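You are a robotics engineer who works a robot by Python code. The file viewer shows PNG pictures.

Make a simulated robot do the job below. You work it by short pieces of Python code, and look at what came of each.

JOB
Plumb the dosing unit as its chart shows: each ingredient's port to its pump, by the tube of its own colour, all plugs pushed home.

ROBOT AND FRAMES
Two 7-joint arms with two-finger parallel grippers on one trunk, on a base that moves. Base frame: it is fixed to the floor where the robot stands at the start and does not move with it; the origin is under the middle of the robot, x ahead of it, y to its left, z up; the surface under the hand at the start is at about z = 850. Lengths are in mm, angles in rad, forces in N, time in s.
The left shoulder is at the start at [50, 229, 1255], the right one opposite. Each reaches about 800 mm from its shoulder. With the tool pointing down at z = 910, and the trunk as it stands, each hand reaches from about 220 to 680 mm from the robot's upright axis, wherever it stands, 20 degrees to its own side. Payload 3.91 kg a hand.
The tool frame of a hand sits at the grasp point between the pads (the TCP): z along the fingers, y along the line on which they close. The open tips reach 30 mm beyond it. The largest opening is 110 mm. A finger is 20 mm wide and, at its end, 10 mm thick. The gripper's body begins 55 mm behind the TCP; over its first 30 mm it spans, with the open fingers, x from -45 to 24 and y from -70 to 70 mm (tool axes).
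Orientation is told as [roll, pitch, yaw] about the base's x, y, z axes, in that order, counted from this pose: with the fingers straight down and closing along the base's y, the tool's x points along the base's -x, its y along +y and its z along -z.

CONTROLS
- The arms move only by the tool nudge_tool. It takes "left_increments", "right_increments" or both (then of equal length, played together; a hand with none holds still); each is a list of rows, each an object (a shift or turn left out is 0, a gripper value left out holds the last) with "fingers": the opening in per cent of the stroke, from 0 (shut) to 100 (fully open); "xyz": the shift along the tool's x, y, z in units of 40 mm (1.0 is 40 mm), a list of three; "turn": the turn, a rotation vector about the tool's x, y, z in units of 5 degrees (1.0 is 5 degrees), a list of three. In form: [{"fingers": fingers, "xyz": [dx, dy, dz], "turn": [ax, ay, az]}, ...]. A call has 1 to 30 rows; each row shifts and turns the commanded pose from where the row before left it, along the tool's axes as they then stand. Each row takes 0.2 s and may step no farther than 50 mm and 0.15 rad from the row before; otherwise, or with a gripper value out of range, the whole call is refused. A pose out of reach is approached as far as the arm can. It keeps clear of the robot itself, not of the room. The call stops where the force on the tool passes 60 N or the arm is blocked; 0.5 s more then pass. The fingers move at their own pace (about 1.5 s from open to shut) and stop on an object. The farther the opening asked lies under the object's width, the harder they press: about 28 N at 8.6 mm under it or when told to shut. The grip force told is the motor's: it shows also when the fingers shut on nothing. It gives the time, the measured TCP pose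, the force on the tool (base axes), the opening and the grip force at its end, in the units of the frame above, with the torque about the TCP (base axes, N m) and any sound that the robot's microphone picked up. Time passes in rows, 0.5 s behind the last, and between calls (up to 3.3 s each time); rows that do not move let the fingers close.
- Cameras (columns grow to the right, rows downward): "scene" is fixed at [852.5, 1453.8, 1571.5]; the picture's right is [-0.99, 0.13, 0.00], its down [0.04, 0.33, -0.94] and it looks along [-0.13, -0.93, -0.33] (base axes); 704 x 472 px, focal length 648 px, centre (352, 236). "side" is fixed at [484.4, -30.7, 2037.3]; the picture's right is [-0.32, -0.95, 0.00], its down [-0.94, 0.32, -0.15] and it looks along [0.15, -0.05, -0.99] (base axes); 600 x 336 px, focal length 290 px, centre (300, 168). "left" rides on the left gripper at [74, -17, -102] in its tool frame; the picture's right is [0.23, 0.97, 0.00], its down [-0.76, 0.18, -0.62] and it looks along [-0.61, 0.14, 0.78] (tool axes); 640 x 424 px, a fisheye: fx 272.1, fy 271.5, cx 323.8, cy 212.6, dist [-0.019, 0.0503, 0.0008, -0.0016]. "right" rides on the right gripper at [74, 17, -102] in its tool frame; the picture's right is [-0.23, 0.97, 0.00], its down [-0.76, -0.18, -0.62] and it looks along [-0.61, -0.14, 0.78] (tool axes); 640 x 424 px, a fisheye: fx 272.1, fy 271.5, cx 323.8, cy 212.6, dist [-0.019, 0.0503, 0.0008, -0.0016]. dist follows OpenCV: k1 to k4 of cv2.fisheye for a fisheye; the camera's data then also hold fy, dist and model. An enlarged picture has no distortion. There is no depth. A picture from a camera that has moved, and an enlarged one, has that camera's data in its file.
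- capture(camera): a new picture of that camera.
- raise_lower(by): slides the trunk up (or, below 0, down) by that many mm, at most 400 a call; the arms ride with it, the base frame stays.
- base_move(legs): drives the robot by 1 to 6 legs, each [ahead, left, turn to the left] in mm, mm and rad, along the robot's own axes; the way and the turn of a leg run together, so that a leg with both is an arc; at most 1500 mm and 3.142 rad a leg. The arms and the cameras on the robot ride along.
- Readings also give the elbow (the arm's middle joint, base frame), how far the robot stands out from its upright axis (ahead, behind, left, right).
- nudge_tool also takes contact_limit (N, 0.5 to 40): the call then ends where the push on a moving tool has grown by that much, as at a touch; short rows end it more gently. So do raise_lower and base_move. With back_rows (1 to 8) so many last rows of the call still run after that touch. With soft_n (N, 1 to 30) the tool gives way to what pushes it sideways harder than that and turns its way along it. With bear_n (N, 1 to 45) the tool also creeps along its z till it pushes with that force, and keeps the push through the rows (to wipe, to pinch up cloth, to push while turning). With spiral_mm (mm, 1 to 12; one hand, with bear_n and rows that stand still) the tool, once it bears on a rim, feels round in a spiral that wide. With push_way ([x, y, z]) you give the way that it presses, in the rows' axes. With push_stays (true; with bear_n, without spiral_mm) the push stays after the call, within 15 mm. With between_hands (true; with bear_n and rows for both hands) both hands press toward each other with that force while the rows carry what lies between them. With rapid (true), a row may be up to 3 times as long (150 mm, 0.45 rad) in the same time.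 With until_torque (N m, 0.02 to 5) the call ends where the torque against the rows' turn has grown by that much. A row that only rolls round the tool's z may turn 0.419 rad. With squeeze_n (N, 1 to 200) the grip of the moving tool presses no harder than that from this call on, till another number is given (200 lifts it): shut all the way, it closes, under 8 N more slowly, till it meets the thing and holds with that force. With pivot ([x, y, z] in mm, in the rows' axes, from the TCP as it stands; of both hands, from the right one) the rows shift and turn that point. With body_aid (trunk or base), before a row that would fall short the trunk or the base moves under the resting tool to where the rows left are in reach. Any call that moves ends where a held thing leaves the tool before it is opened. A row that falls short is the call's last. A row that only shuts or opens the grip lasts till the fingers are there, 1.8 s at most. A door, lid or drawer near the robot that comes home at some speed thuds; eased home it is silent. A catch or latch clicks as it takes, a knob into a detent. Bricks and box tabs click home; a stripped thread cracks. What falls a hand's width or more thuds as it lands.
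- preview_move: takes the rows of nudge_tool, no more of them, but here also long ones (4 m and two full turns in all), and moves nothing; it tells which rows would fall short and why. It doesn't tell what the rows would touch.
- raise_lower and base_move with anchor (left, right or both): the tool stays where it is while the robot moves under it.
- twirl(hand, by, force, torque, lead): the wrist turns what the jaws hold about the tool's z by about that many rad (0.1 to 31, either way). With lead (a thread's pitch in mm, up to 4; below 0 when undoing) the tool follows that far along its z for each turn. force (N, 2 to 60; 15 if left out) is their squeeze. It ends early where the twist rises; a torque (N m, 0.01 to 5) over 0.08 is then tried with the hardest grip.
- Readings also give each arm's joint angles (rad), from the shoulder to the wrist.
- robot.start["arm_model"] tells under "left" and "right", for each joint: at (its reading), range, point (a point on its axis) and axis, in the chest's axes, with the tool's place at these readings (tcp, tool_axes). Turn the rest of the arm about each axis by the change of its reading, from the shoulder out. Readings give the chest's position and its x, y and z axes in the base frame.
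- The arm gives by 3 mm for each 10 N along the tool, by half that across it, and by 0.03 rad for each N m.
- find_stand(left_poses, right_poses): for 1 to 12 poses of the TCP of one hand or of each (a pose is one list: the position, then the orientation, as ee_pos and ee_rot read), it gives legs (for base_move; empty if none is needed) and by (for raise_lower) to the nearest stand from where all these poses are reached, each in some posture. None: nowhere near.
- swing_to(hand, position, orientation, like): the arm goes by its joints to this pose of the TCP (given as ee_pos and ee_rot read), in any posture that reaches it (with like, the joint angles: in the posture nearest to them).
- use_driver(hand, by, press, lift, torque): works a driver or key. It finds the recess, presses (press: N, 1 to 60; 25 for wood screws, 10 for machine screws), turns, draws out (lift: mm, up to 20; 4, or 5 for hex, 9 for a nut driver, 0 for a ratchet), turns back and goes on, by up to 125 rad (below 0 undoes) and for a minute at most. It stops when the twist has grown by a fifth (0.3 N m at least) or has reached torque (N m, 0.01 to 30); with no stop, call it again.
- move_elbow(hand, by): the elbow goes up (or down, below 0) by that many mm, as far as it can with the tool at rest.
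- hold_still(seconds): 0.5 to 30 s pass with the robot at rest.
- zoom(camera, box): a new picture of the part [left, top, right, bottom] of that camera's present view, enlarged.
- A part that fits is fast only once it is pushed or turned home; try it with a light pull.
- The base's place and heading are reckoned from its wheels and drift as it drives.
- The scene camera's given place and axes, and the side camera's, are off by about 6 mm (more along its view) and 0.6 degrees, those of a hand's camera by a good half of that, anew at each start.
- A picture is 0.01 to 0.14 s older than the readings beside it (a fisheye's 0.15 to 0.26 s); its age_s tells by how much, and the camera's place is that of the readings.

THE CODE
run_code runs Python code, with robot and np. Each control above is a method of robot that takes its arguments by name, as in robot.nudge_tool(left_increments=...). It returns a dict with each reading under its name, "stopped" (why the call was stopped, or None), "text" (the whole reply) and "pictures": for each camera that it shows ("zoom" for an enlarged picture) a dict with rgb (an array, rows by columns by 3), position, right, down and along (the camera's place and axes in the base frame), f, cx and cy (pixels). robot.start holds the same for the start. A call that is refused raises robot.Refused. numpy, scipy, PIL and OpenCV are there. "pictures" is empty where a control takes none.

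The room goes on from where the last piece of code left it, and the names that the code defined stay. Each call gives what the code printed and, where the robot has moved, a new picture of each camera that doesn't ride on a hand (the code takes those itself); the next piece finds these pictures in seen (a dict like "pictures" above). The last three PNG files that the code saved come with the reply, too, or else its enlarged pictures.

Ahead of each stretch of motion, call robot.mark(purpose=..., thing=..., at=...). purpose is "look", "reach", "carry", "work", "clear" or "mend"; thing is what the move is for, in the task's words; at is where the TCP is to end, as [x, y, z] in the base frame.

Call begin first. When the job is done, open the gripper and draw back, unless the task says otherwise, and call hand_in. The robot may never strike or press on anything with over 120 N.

Request:
begin()

```text
The code runs in /workdir/runs/start0.
time_s: 0.0
left_ee_pos: [286.5, 32.6, 1224.3]
left_ee_rot: [-0.002, -0.001, 0.002]
left_wrist_force: [-0.4, -0.4, -0.2]
left_wrist_torque: [-0.01, 0.01, -0.02]
left_finger_gap: 110.0
left_grasp_force: 0.0
left_joint angles: [1.745, 0.325, -1.166, 2.068, -1.19, 1.883, -1.302]
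left_elbow: [345.6, 310.2, 1315.1]
right_ee_pos: [378.7, -294.5, 999.4]
right_ee_rot: [-0.001, 0.0, -0.002]
right_wrist_force: [0.4, 0.0, -0.1]
right_wrist_torque: [0.01, -0.01, -0.01]
right_finger_gap: 110.0
right_grasp_force: 0.1
right_joint angles: [1.101, 1.196, -1.253, 2.086, -1.777, 1.548, -2.276]
right_elbow: [171.7, -510.3, 1199.4]
trunk travel left (down, up): [-475.0, 28.0]
robot x, y, heading: [-0.5, 2.3, -0.002]
stands out: [427.0, 295.0, 373.0, 577.0]
chest position: [0.4, 1.2, 1256.3]
chest axes: [[1.0, 0.0, 0.0], [0.0, 1.0, 0.0], [0.0, 0.0, 1.0]]
at 0 s; pictures: scene, side
```

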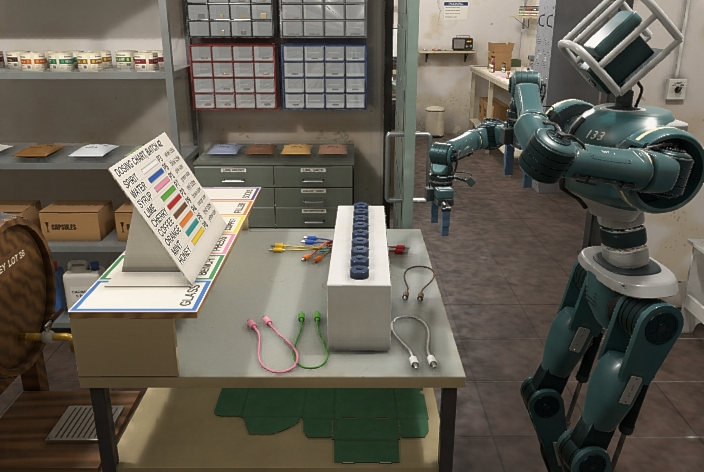

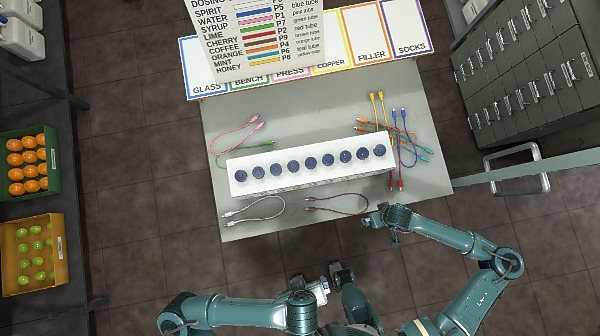

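```python
from PIL import Image
import json
def sv(p,name,s=1):
    im=Image.fromarray(p['rgb'].astype(np.uint8))
    if s!=1: im=im.resize((int(im.width*s),int(im.height*s)),Image.LANCZOS)
    im.save(name)
print({k:v for k,v in robot.start.items() if k not in('pictures',)})
r=robot.capture(camera='left'); sv(r['pictures']['left'],'l.png',1.5)
r=robot.capture(camera='right'); sv(r['pictures']['right'],'r.png',1.5)
print({k:v for k,v in r['pictures']['right'].items() if k!='rgb'})
r=robot.zoom(camera='side',box=[190,70,470,250]); sv(r['pictures']['zoom'],'z.png')
print({k:v for k,v in r['pictures']['zoom'].items() if k!='rgb'}, r['pictures']['zoom']['rgb'].shape)
```

```text
{'stopped': None, 'text': 'time_s: 0.0\nleft_ee_pos: [286.5, 32.6, 1224.3]\nleft_ee_rot: [-0.002, -0.001, 0.002]\nleft_wrist_force: [-0.4, -0.4, -0.2]\nleft_wrist_torque: [-0.01, 0.01, -0.02]\nleft_finger_gap: 110.0\nleft_grasp_force: 0.0\nleft_joint angles: [1.745, 0.325, -1.166, 2.068, -1.19, 1.883, -1.302]\nleft_elbow: [345.6, 310.2, 1315.1]\nright_ee_pos: [378.7, -294.5, 999.4]\nright_ee_rot: [-0.001, 0.0, -0.002]\nright_wrist_force: [0.4, 0.0, -0.1]\nright_wrist_torque: [0.01, -0.01, -0.01]\nright_finger_gap: 110.0\nright_grasp_force: 0.1\nright_joint angles: [1.101, 1.196, -1.253, 2.086, -1.777, 1.548, -2.276]\nright_elbow: [171.7, -510.3, 1199.4]\ntrunk travel left (down, up): [-475.0, 28.0]\nrobot x, y, heading: [-0.5, 2.3, -0.002]\nstands out: [427.0, 295.0, 373.0, 577.0]\nchest position: [0.4, 1.2, 1256.3]\nchest axes: [[1.0, 0.0, 0.0], [0.0, 1.0, 0.0], [0.0, 0.0, 1.0]]', 'time_s': 0.0, 'left_ee_pos': [286.5, 32.6, 1224.3], 'left_ee_rot': [-0.002, -0.001, 0.002], 'left_wrist_force': [-0.4, -0.4, -0.2], 'left_wrist_torque': [-0.01, 0.01, -0.02], 'left_finger_gap': 110.0, 'left_grasp_force':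 0.0, 'left_joint angles': [1.745, 0.325, -1.166, 2.068, -1.19, 1.883, -1.302], 'left_elbow': [345.6, 310.2, 1315.1], 'right_ee_pos': [378.7, -294.5, 999.4], 'right_ee_rot': [-0.001, 0.0, -0.002], 'right_wrist_force': [0.4, 0.0, -0.1], 'right_wrist_torque': [0.01, -0.01, -0.01], 'right_finger_gap': 110.0, 'right_grasp_force': 0.1, 'right_joint angles': [1.101, 1.196, -1.253, 2.086, -1.777, 1.548, -2.276], 'right_elbow': [171.7, -510.3, 1199.4], 'trunk travel left (down, up)': [-475.0, 28.0], 'robot x, y, heading': [-0.5, 2.3, -0.002], 'stands out': [427.0, 295.0, 373.0, 577.0], 'chest position': [0.4, 1.2, 1256.3], 'chest axes': [[1.0, 0.0, 0.0], [0.0, 1.0, 0.0], [0.0, 0.0, 1.0]], 'arm_model': {'left': {'at': [1.74481, 0.32411, -1.16518, 2.06787, -1.18997, 1.88234, -1.30184], 'range': [[-1.15192, 2.96706], [-0.40143, 2.56563], [-2.56563, 2.56563], [0.03491, 2.51327], [-2.86234, 2.86234], [-2.00713, 2.00713], [-3.00197, 3.00197]], 'point': [[50.0, 164.6, 0.0], [50.0, 229.0, 0.0], [136.8, 258.6, 15.3], [343.8, 310.3, 59.7], [338.1, 219.5, 96.3], [286.8, 32.4, 159.1], [286.7, 32.3, 104.1]], 'axis': [[0.0, -1.0, 0.0], [-0.1731, 0.0, 0.9849], [-0.9336, -0.3185, -0.1641], [0.2829, -0.374, -0.8832], [0.2519, 0.9175, -0.3079], [0.9643, -0.2647, 0.0001], [0.0003, 0.0013, 1.0]], 'slides': [False, False, False, False, False, False, False], 'tcp': [286.7, 32.1, -30.9], 'tool_axes': [[-1.0, -0.001, 0.0003], [-0.001, 1.0, -0.0013], [-0.0003, -0.0013, -1.0]]}, 'right': {'at': [1.10095, 1.19538, -1.25227, 2.08497, -1.7764, 1.54741, -2.27591], 'range': [[-1.15192, 2.96706], [-0.40143, 2.56563], [-2.56563, 2.56563], [0.03491, 2.51327], [-2.86234, 2.86234], [-2.00713, 2.00713], [-3.00197, 3.00197]], 'point': [[50.0, -164.6, 0.0], [50.0, -229.0, 0.0], [80.4, -315.5, -15.4], [169.9, -510.4,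 -53.9], [247.1, -450.2, -60.2], [379.4, -295.0, -65.0], [379.4, -295.0, -120.0]], 'axis': [[0.0, -1.0, 0.0], [-0.4527, 0.0, -0.8916], [0.3269, -0.9303, -0.166], [0.1702, -0.1148, 0.9787], [0.6487, 0.7607, -0.0236], [-0.7609, 0.6488, 0.0], [-0.0001, -0.0002, -1.0]], 'slides': [False, False, False, False, False, False, False], 'tcp': [379.4, -295.0, -255.0], 'tool_axes': [[-1.0, 0.0009, 0.0001], [0.0009, 1.0, -0.0002], [-0.0001, -0.0002, -1.0]]}}}
{'position': array([ 306.8, -277.6, 1101. ]), 'right': array([2.268e-01, 9.739e-01, 1.000e-04]), 'down': array([ 0.7621, -0.1775,  0.6227]), 'along': array([ 0.6064, -0.1411, -0.7825]), 'f': 272.1, 'cx': 323.8, 'cy': 212.6, 'fy': 271.5, 'dist': array([-0.019 ,  0.0503,  0.0008, -0.0016]), 'model': 'fisheye', 'age_s': 0.246}
{'position': array([ 484.4,  -30.7, 2037.3]), 'right': array([-0.3203, -0.9473,  0.    ]), 'down': array([-0.9361,  0.3165, -0.1538]), 'along': array([ 0.1457, -0.0493, -0.9881]), 'f': 540.6, 'cx': 244.0, 'cy': 182.9, 'age_s': 0.129} (336, 600, 3)
at 0 s; pictures: l.png, r.png, z.png
```

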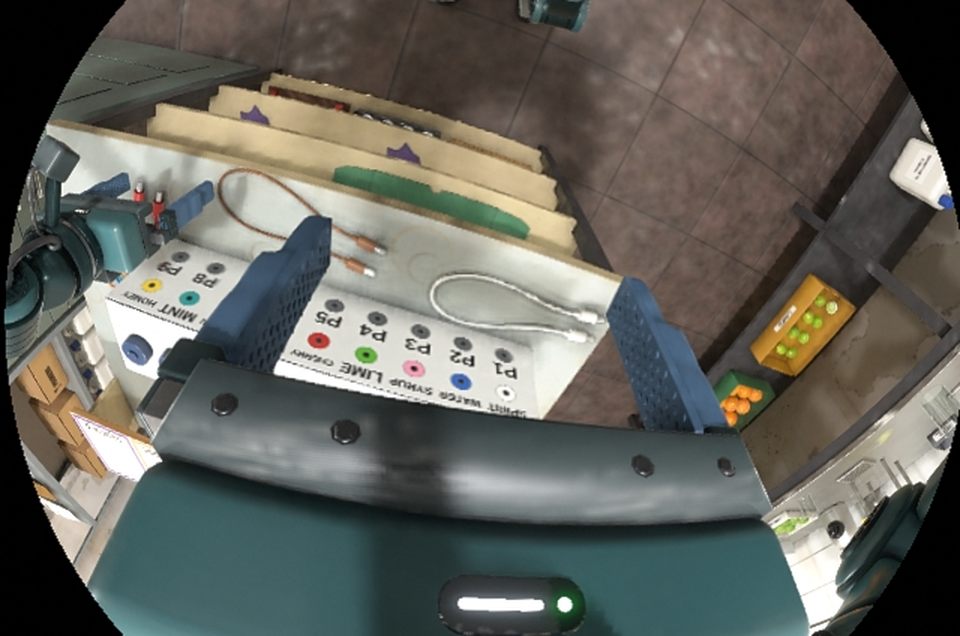

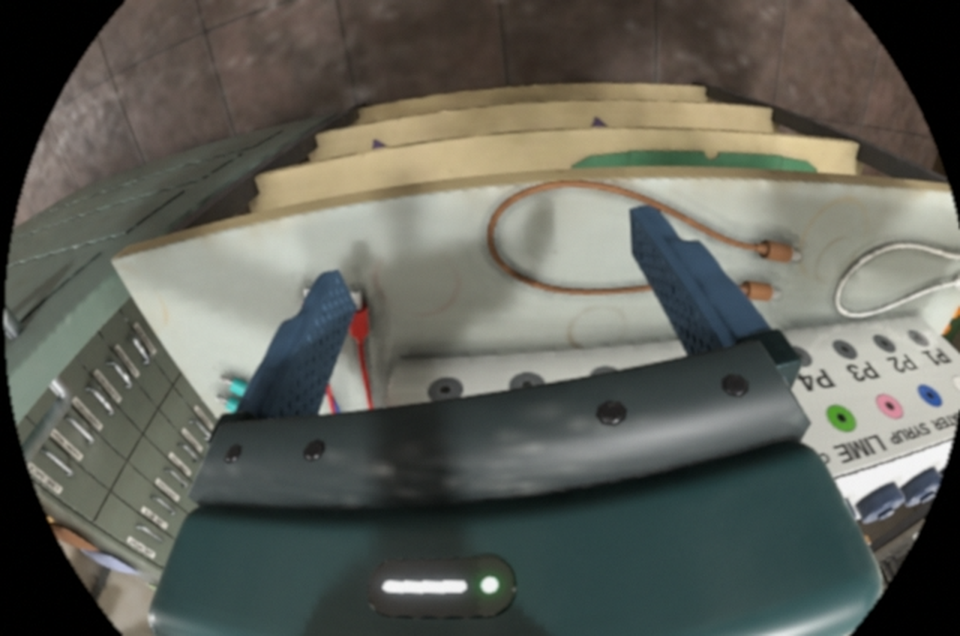

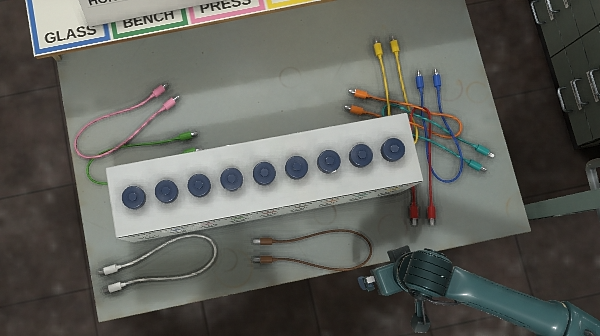

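```python
r=robot.zoom(camera='side',box=[195,0,335,90]); sv(r['pictures']['zoom'],'a.png',1.6)
r=robot.zoom(camera='scene',box=[95,125,235,285]); sv(r['pictures']['zoom'],'b.png',1.6)
r=robot.zoom(camera='side',box=[340,80,450,200]); sv(r['pictures']['zoom'],'c.png',2)
```

```text
at 0 s; pictures: a.png, b.png, c.png
```

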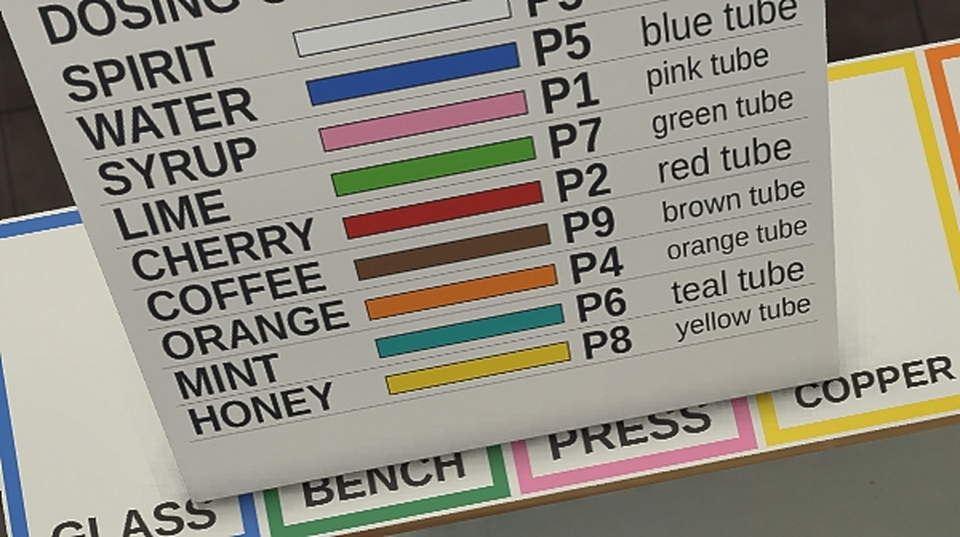

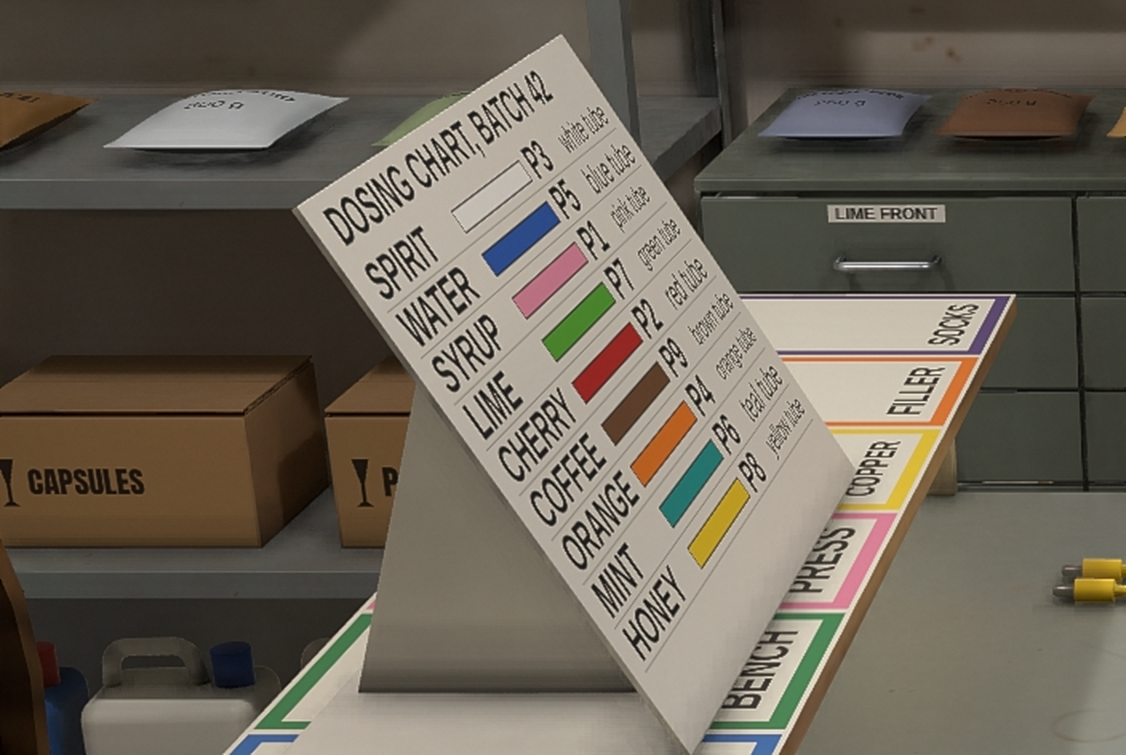

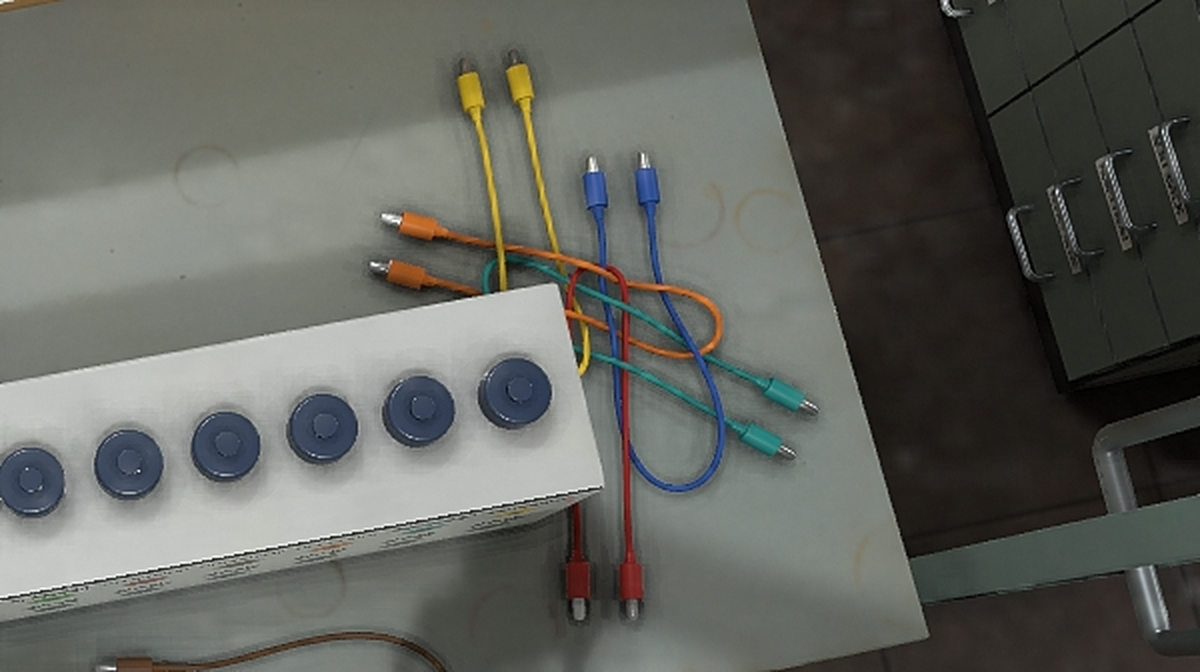

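```python
r=robot.zoom(camera='scene',box=[230,180,470,400]); sv(r['pictures']['zoom'],'a.png',1.8)
r=robot.zoom(camera='scene',box=[260,215,380,290]); sv(r['pictures']['zoom'],'b.png',1.6)
r=robot.zoom(camera='left',box=[50,90,410,320]); sv(r['pictures']['zoom'],'c.png',1.8)
```

```text
at 0 s; pictures: a.png, b.png, c.png
```

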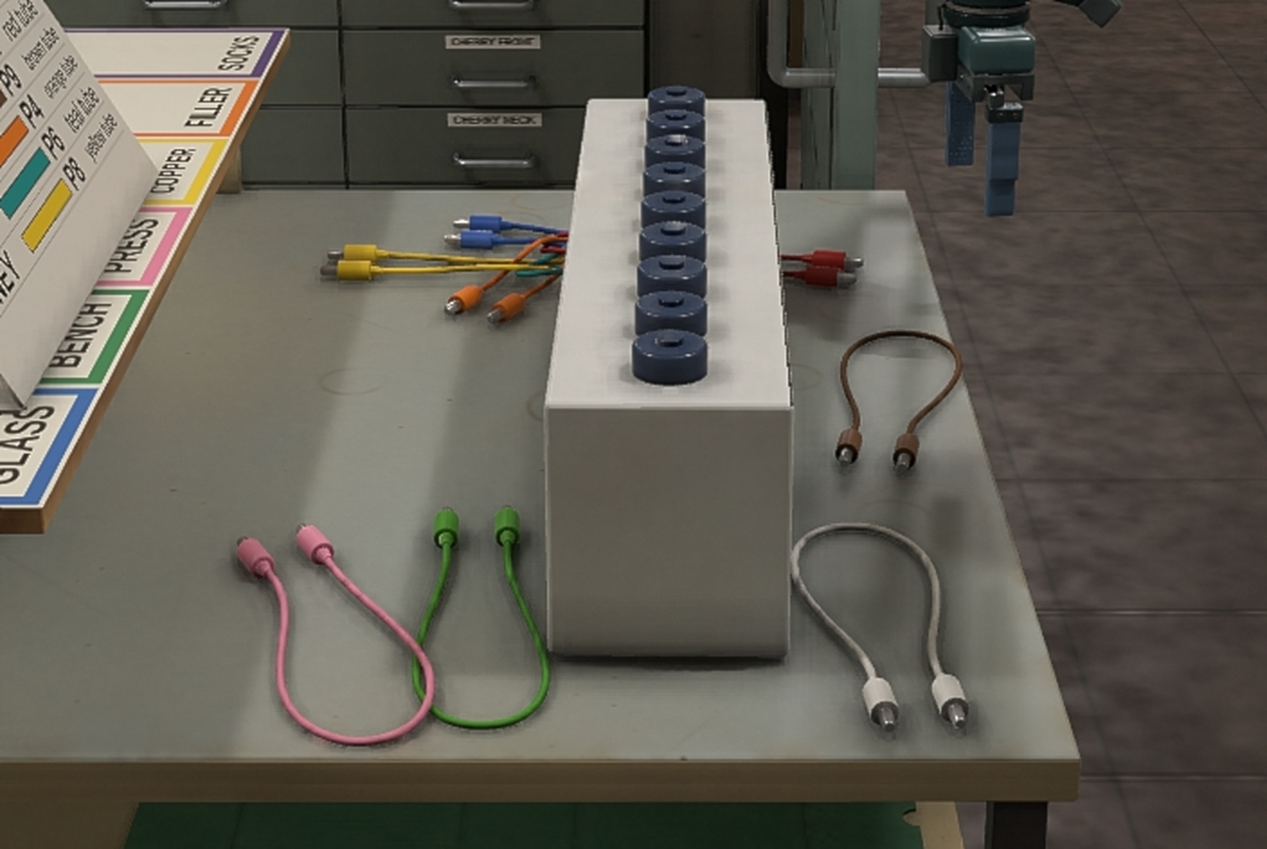

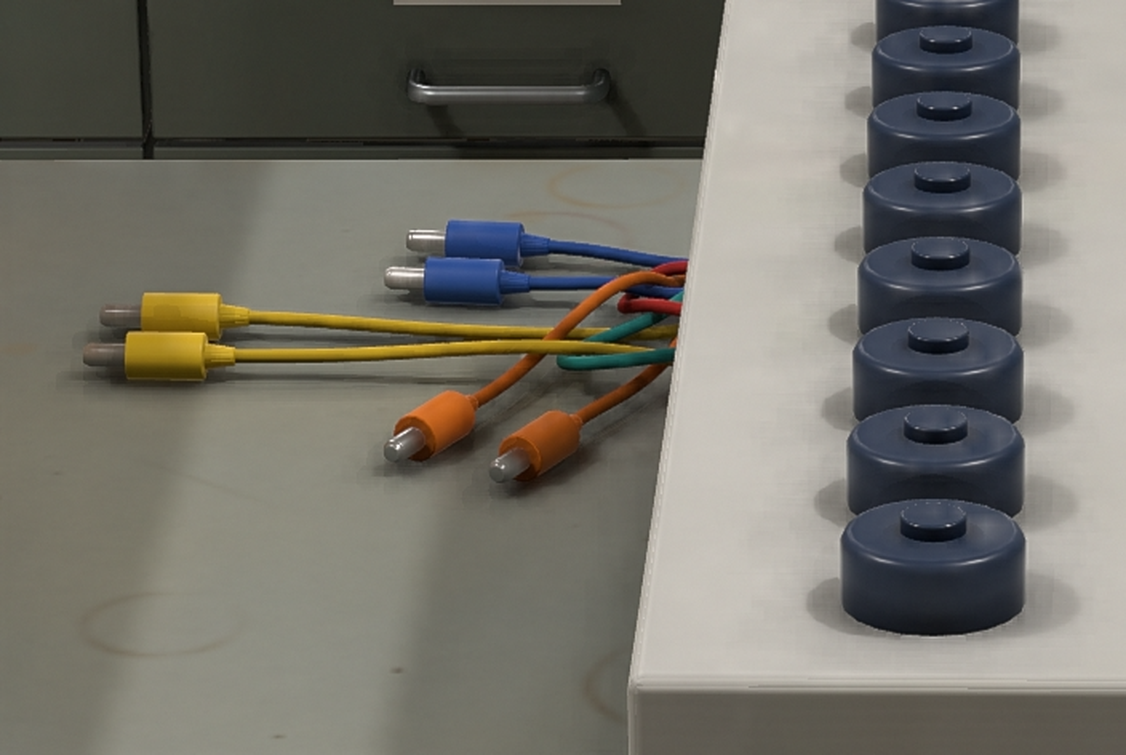

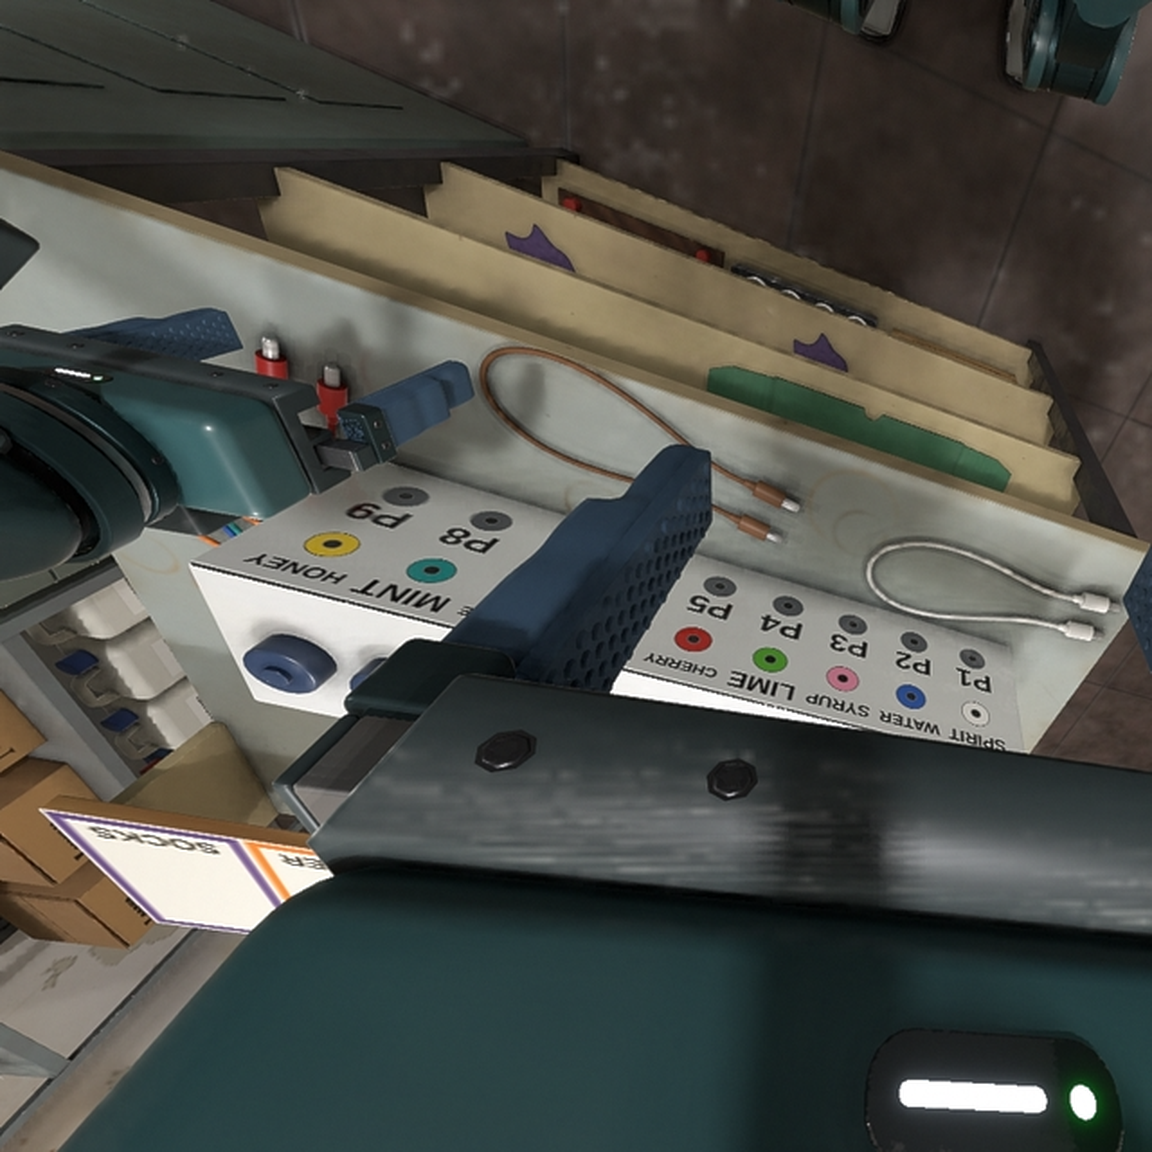

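```python
import cv2, pickle, os
from scipy.spatial.transform import Rotation as Rot
from scipy.optimize import least_squares
from PIL import ImageDraw
np.set_printoptions(precision=2,suppress=True,linewidth=160)
def camR(p):
    R=np.array([p['right'],p['down'],p['along']],float).T
    U,_,Vt=np.linalg.svd(R); return U@Vt
def ray(p,u,v):
    if p.get('model')=='fisheye':
        x=(u-p['cx'])/p['f']; y=(v-p['cy'])/p['fy']; td=np.hypot(x,y); k=p['dist']; t=td
        for _ in range(20):
            t-= (t*(1+k[0]*t**2+k[1]*t**4+k[2]*t**6+k[3]*t**8)-td)/(1+3*k[0]*t**2+5*k[1]*t**4+7*k[2]*t**6+9*k[3]*t**8)
        d=np.array([x/td*np.sin(t),y/td*np.sin(t),np.cos(t)])
    else:
        d=np.array([(u-p['cx'])/p['f'],(v-p['cy'])/p['f'],1.])
    d=camR(p)@d
    return np.array(p['position'],float),d/np.linalg.norm(d)
def proj(p,X):
    X=np.atleast_2d(X); c=(X-np.array(p['position'],float))@camR(p)
    if p.get('model')=='fisheye':
        r=np.hypot(c[:,0],c[:,1]); t=np.arctan2(r,c[:,2]); k=p['dist']
        td=t*(1+k[0]*t**2+k[1]*t**4+k[2]*t**6+k[3]*t**8)
        return np.c_[p['cx']+p['f']*td*c[:,0]/r,p['cy']+p['fy']*td*c[:,1]/r]
    return np.c_[p['cx']+p['f']*c[:,0]/c[:,2],p['cy']+p['f']*c[:,1]/c[:,2]]
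def onz(p,u,v,z):
    o,d=ray(p,u,v); return o+d*(z-o[2])/d[2]
def tri(obs):
    A=np.zeros((3,3));b=np.zeros(3); rs=[ray(*o) for o in obs]
    for o,d in rs:
        M=np.eye(3)-np.outer(d,d);A+=M;b+=M@o
    X=np.linalg.solve(A,b)
    return X,[round(float(np.linalg.norm(np.cross(X-o,d))),1) for o,d in rs]
def Z(cam,box):
    return robot.zoom(camera=cam,box=[int(b) for b in box])['pictures']['zoom']
def info(p): return {k:v for k,v in p.items() if k!='rgb'}, p['rgb'].shape
S0=Z('side',[190,70,470,250]); C0=Z('scene',[230,180,470,400]); L0=Z('left',[50,90,410,320])
print(info(S0)); print(info(C0)); print(info(L0))
sv(S0,'a.png',2); sv(C0,'b.png',2); sv(L0,'c.png',2)
```

```text
({'position': array([ 484.4,  -30.7, 2037.3]), 'right': array([-0.32, -0.95,  0.  ]), 'down': array([-0.94,  0.32, -0.15]), 'along': array([ 0.15, -0.05, -0.99]), 'f': 540.6, 'cx': 244.0, 'cy': 182.9, 'age_s': 0.129}, (336, 600, 3))
({'position': array([ 852.5, 1453.8, 1571.5]), 'right': array([-0.99,  0.13,  0.  ]), 'down': array([ 0.04,  0.33, -0.94]), 'along': array([-0.13, -0.93, -0.33]), 'f': 1391.1, 'cx': 356.3, 'cy': 120.1, 'age_s': 0.11}, (472, 704, 3))
({'position': array([ 212.2,   16. , 1326. ]), 'right': array([-0.23,  0.97, -0.  ]), 'down': array([0.76, 0.18, 0.62]), 'along': array([ 0.61,  0.14, -0.78]), 'f': 323.0, 'cx': 525.5, 'cy': 336.6, 'age_s': 0.23}, (640, 640, 3))
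at 0 s; pictures: a.png, b.png, c.png
```

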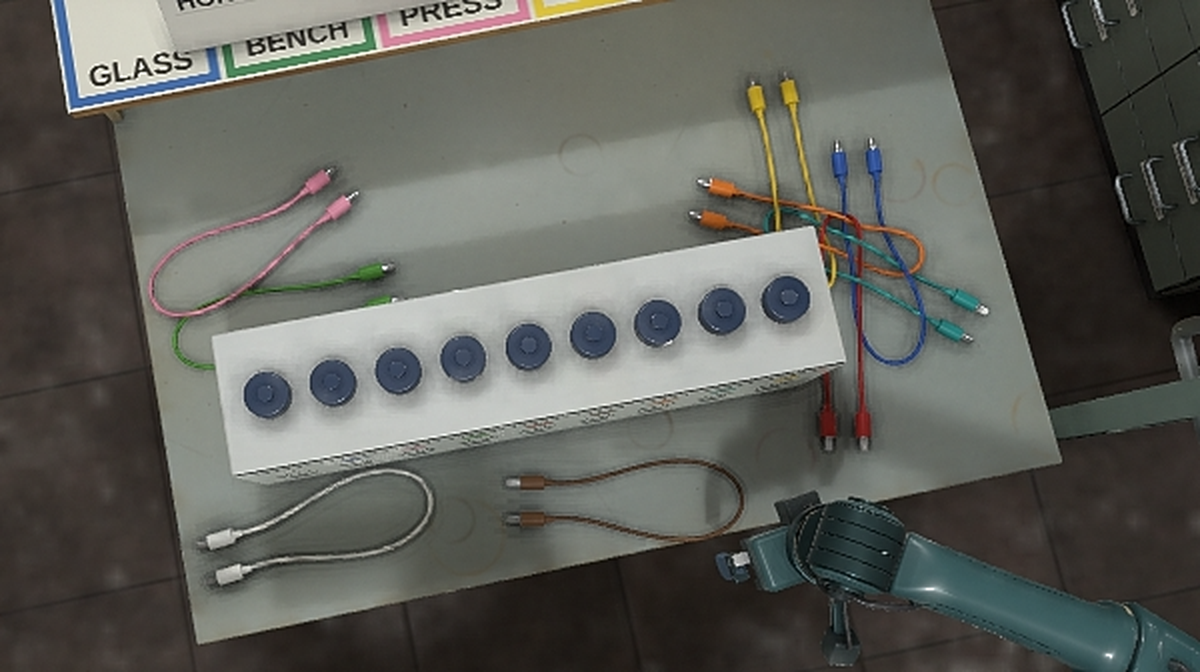

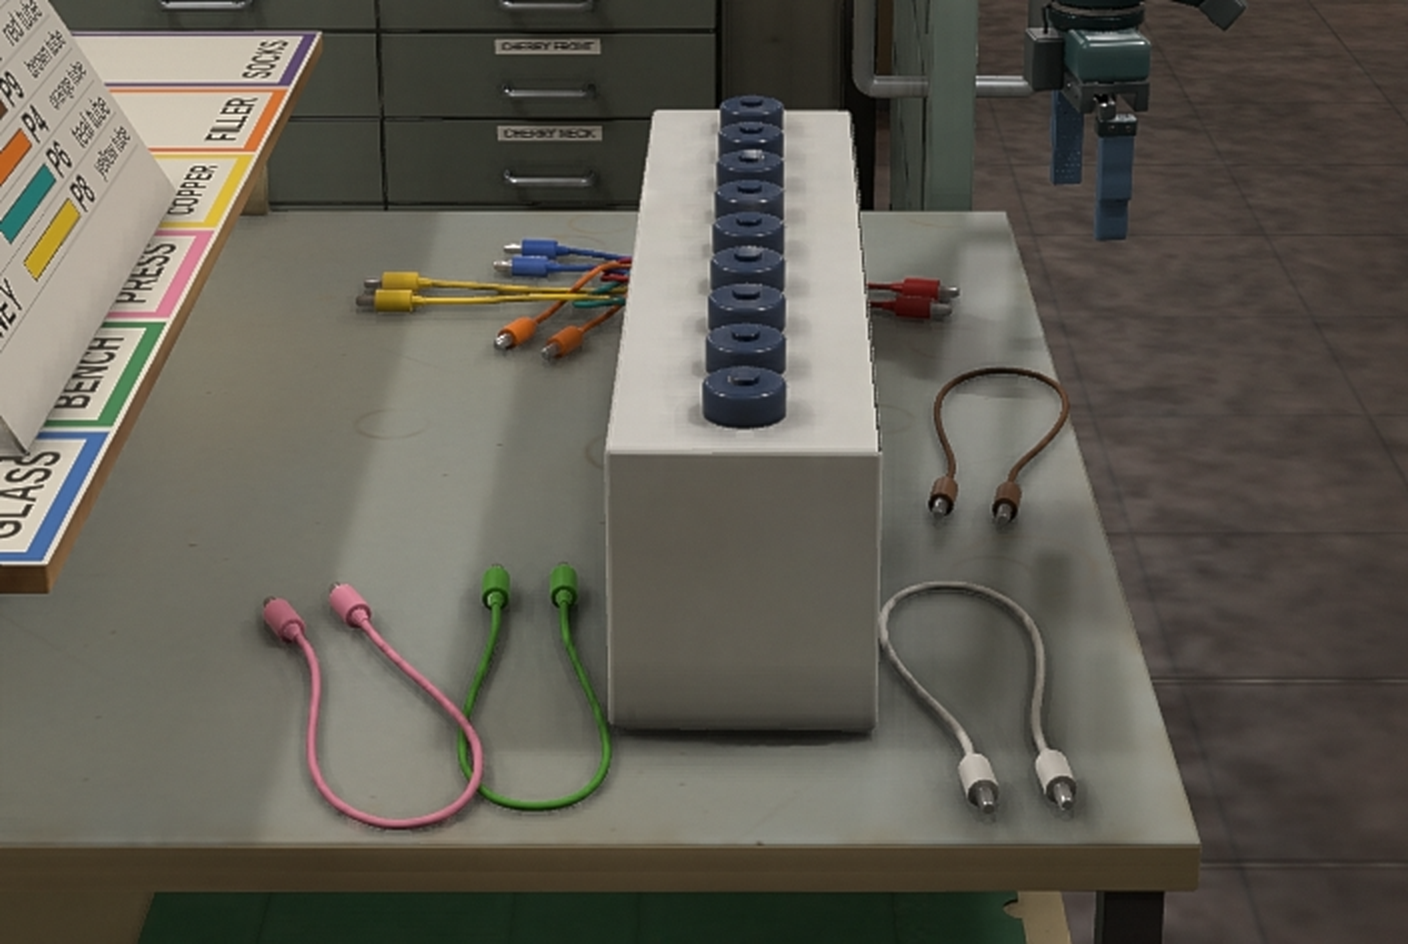

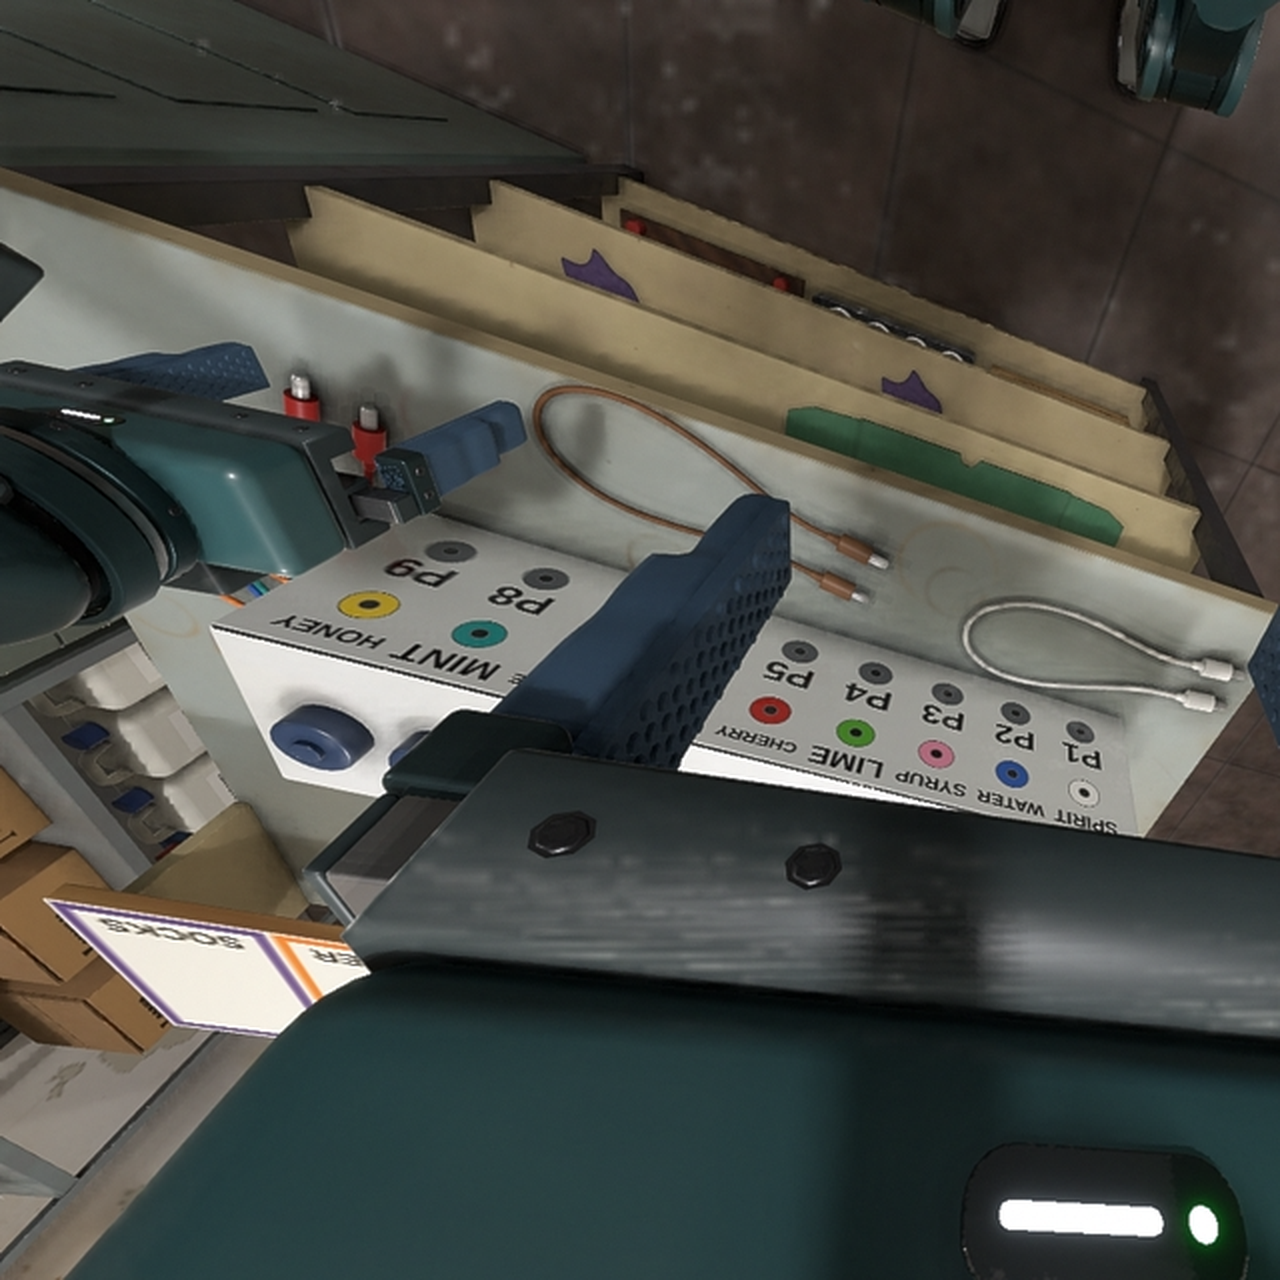

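```python
R0=robot.capture(camera='right')['pictures']['right']
def s(u,v): return (S0,u/2,v/2)
def c(u,v): return (C0,u/2,v/2)
def l(u,v): return (L0,u/2,v/2)
def r_(u,v): return (R0,u/1.5,v/1.5)
print('top FL',tri([s(233,474),c(879,452)]))
print('top BL',tri([s(213,336),c(607,452)]))
print('top FR',tri([s(844,362),c(851,111),l(212,626)]))
print('top BR',tri([s(813,226),c(652,111)]))
print('table FL',tri([s(198,643),c(1200,845),l(1276,606)]))
print('table FR',tri([s(1059,461),c(1006,212),r_(112,259)]))
print('bottom FL', onz(*c(876,730),850), onz(*l(1120,716),850))
print('brown A',tri([s(531,482),c(943,494),l(836,586),r_(757,291)]))
print('brown B',tri([s(531,520),c(1007,498),l(854,549),r_(776,251)]))
print('lime',tri([l(855,733),r_(842,418)]))
print('syrup',tri([l(936,754),r_(889,406)]))
print('water',tri([l(1012,773),r_(930,395)]))
print('P3',tri([l(947,693),r_(845,349)]))
print('P2',tri([l(1014,713),r_(884,342)]))
print('P1',tri([l(1079,732),r_(919,337)]))
print('P9',tri([l(451,551),r_(445,389)]))
print('P8',tri([l(545,579),r_(527,386)]))
for n,a,b in [('white A',s(219,540),c(977,774)),('white B',s(229,574),c(1055,771)),('pink A',s(318,181),c(282,619)),('pink B',s(339,207),c(350,603)),('green A',s(372,272),c(496,585)),('green B',s(380,302),c(564,582)),
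  ('yel A',s(756,97),c(393,300)),('yel B',s(790,92),c(400,282)),('blue A',s(839,164),c(528,266)),('blue B',s(874,161),c(539,249)),('or A',s(722,187),c(517,330)),('or B',s(714,219),c(566,340)),('red A',s(828,421),c(911,307)),('red B',s(863,421),c(922,290))]:
    print(n,tri([a,b]),onz(*a,860))
print('teal',onz(*s(964,300),860),onz(*s(948,330),860))
```

```text
top FL (array([ 605.38,  183.31, 1004.82]), [10.5, 10.5])
top BL (array([ 740.27,  162.66, 1004.79]), [9.5, 9.5])
top FR (array([ 518.66, -399.74, 1015.93]), [11.9, 18.7, 8.0])
top BR (array([ 652.86, -426.07, 1007.35]), [12.9, 12.9])
table FL (array([466.86, 297.11, 833.8 ]), [10.3, 14.3, 12.6])
table FR (array([ 345.66, -645.89,  846.44]), [13.8, 20.5, 7.3])
bottom FL [595.36 194.25 850.  ] [617.59 182.05 850.  ]
brown A (array([515.13, -90.87, 858.18]), [7.5, 17.8, 8.6, 2.5])
brown B (array([477.5 , -78.07, 857.88]), [6.4, 17.3, 8.5, 3.2])
lime (array([577.69, -49.87, 966.47]), [3.2, 3.2])
syrup (array([588.12,  12.87, 964.88]), [3.0, 3.0])
water (array([596.07,  75.33, 964.88]), [2.8, 2.8])
P3 (array([586.57,  11.97, 892.42]), [2.9, 2.9])
P2 (array([595.61,  73.78, 891.8 ]), [3.8, 3.8])
P1 (array([604.18, 136.34, 892.64]), [3.7, 3.7])
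P9 (array([ 533.84, -363.88,  891.92]), [3.5, 3.5])
P8 (array([ 542.03, -300.52,  894.22]), [3.2, 3.2])
white A (array([563.11, 248.86, 853.65]), [8.7, 8.7]) [571.08 245.24 860.  ]
white B (array([524.09, 249.62, 852.56]), [9.7, 9.7]) [533.19 245.3  860.  ]
pink A (array([912.12,  26.52, 854.41]), [9.6, 9.6]) [920.21  25.08 860.  ]
pink B (array([874.52,  13.28, 855.2 ]), [10.2, 10.2]) [883.51  11.72 860.  ]
green A (array([791.01,   1.2 , 854.49]), [10.2, 10.2]) [799.95  -0.63 860.  ]
green B (array([753.6 ,   3.61, 855.28]), [11.9, 11.9]) [764.5    1.37 860.  ]
yel A (array([ 840.92, -477.66,  856.55]), [14.6, 14.6]) [ 855.01 -480.34  860.  ]
yel B (array([ 834.49, -517.05,  855.87]), [14.5, 14.5]) [ 848.16 -519.45  860.  ]
blue A (array([ 736.88, -539.15,  855.04]), [14.1, 14.1]) [ 749.98 -541.05  860.  ]
blue B (array([ 726.49, -577.89,  854.91]), [15.1, 15.1]) [ 740.55 -580.    860.  ]
or A (array([ 754.24, -403.58,  855.75]), [13.7, 13.7]) [ 767.11 -405.71  860.  ]
or B (array([ 721.69, -382.03,  854.62]), [14.3, 14.3]) [ 734.94 -384.01  860.  ]
red A (array([ 466.14, -421.39,  849.67]), [15.4, 15.4]) [ 481.07 -422.    860.  ]
red B (array([ 452.1 , -457.63,  849.1 ]), [17.1, 17.1]) [ 468.81 -458.25  860.  ]
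teal [ 558.55 -614.82  860.  ] [ 532.8  -584.97  860.  ]
at 0 s; pictures: none, as the robot has not moved
```

```python
H0=Z('side',[378,108,428,174]); sv(H0,'a.png',3); print(info(H0))
p=Z('scene',[380,100,704,472]); sv(p,'b.png',2)
p=Z('left',[290,150,430,250]); sv(p,'c.png',2); print(info(p))
```

```text
({'position': array([ 484.4,  -30.7, 2037.3]), 'right': array([-0.32, -0.95,  0.  ]), 'down': array([-0.94,  0.32, -0.15]), 'along': array([ 0.15, -0.05, -0.99]), 'f': 1474.2, 'cx': -224.4, 'cy': 305.5, 'age_s': 0.129}, (336, 600, 3))
({'position': array([ 212.2,   16. , 1326. ]), 'right': array([-0.23,  0.97, -0.  ]), 'down': array([0.76, 0.18, 0.62]), 'along': array([ 0.61,  0.14, -0.78]), 'f': 1168.9, 'cx': 148.6, 'cy': 379.3, 'age_s': 0.23}, (640, 640, 3))
at 0 s; pictures: a.png, b.png, c.png
```

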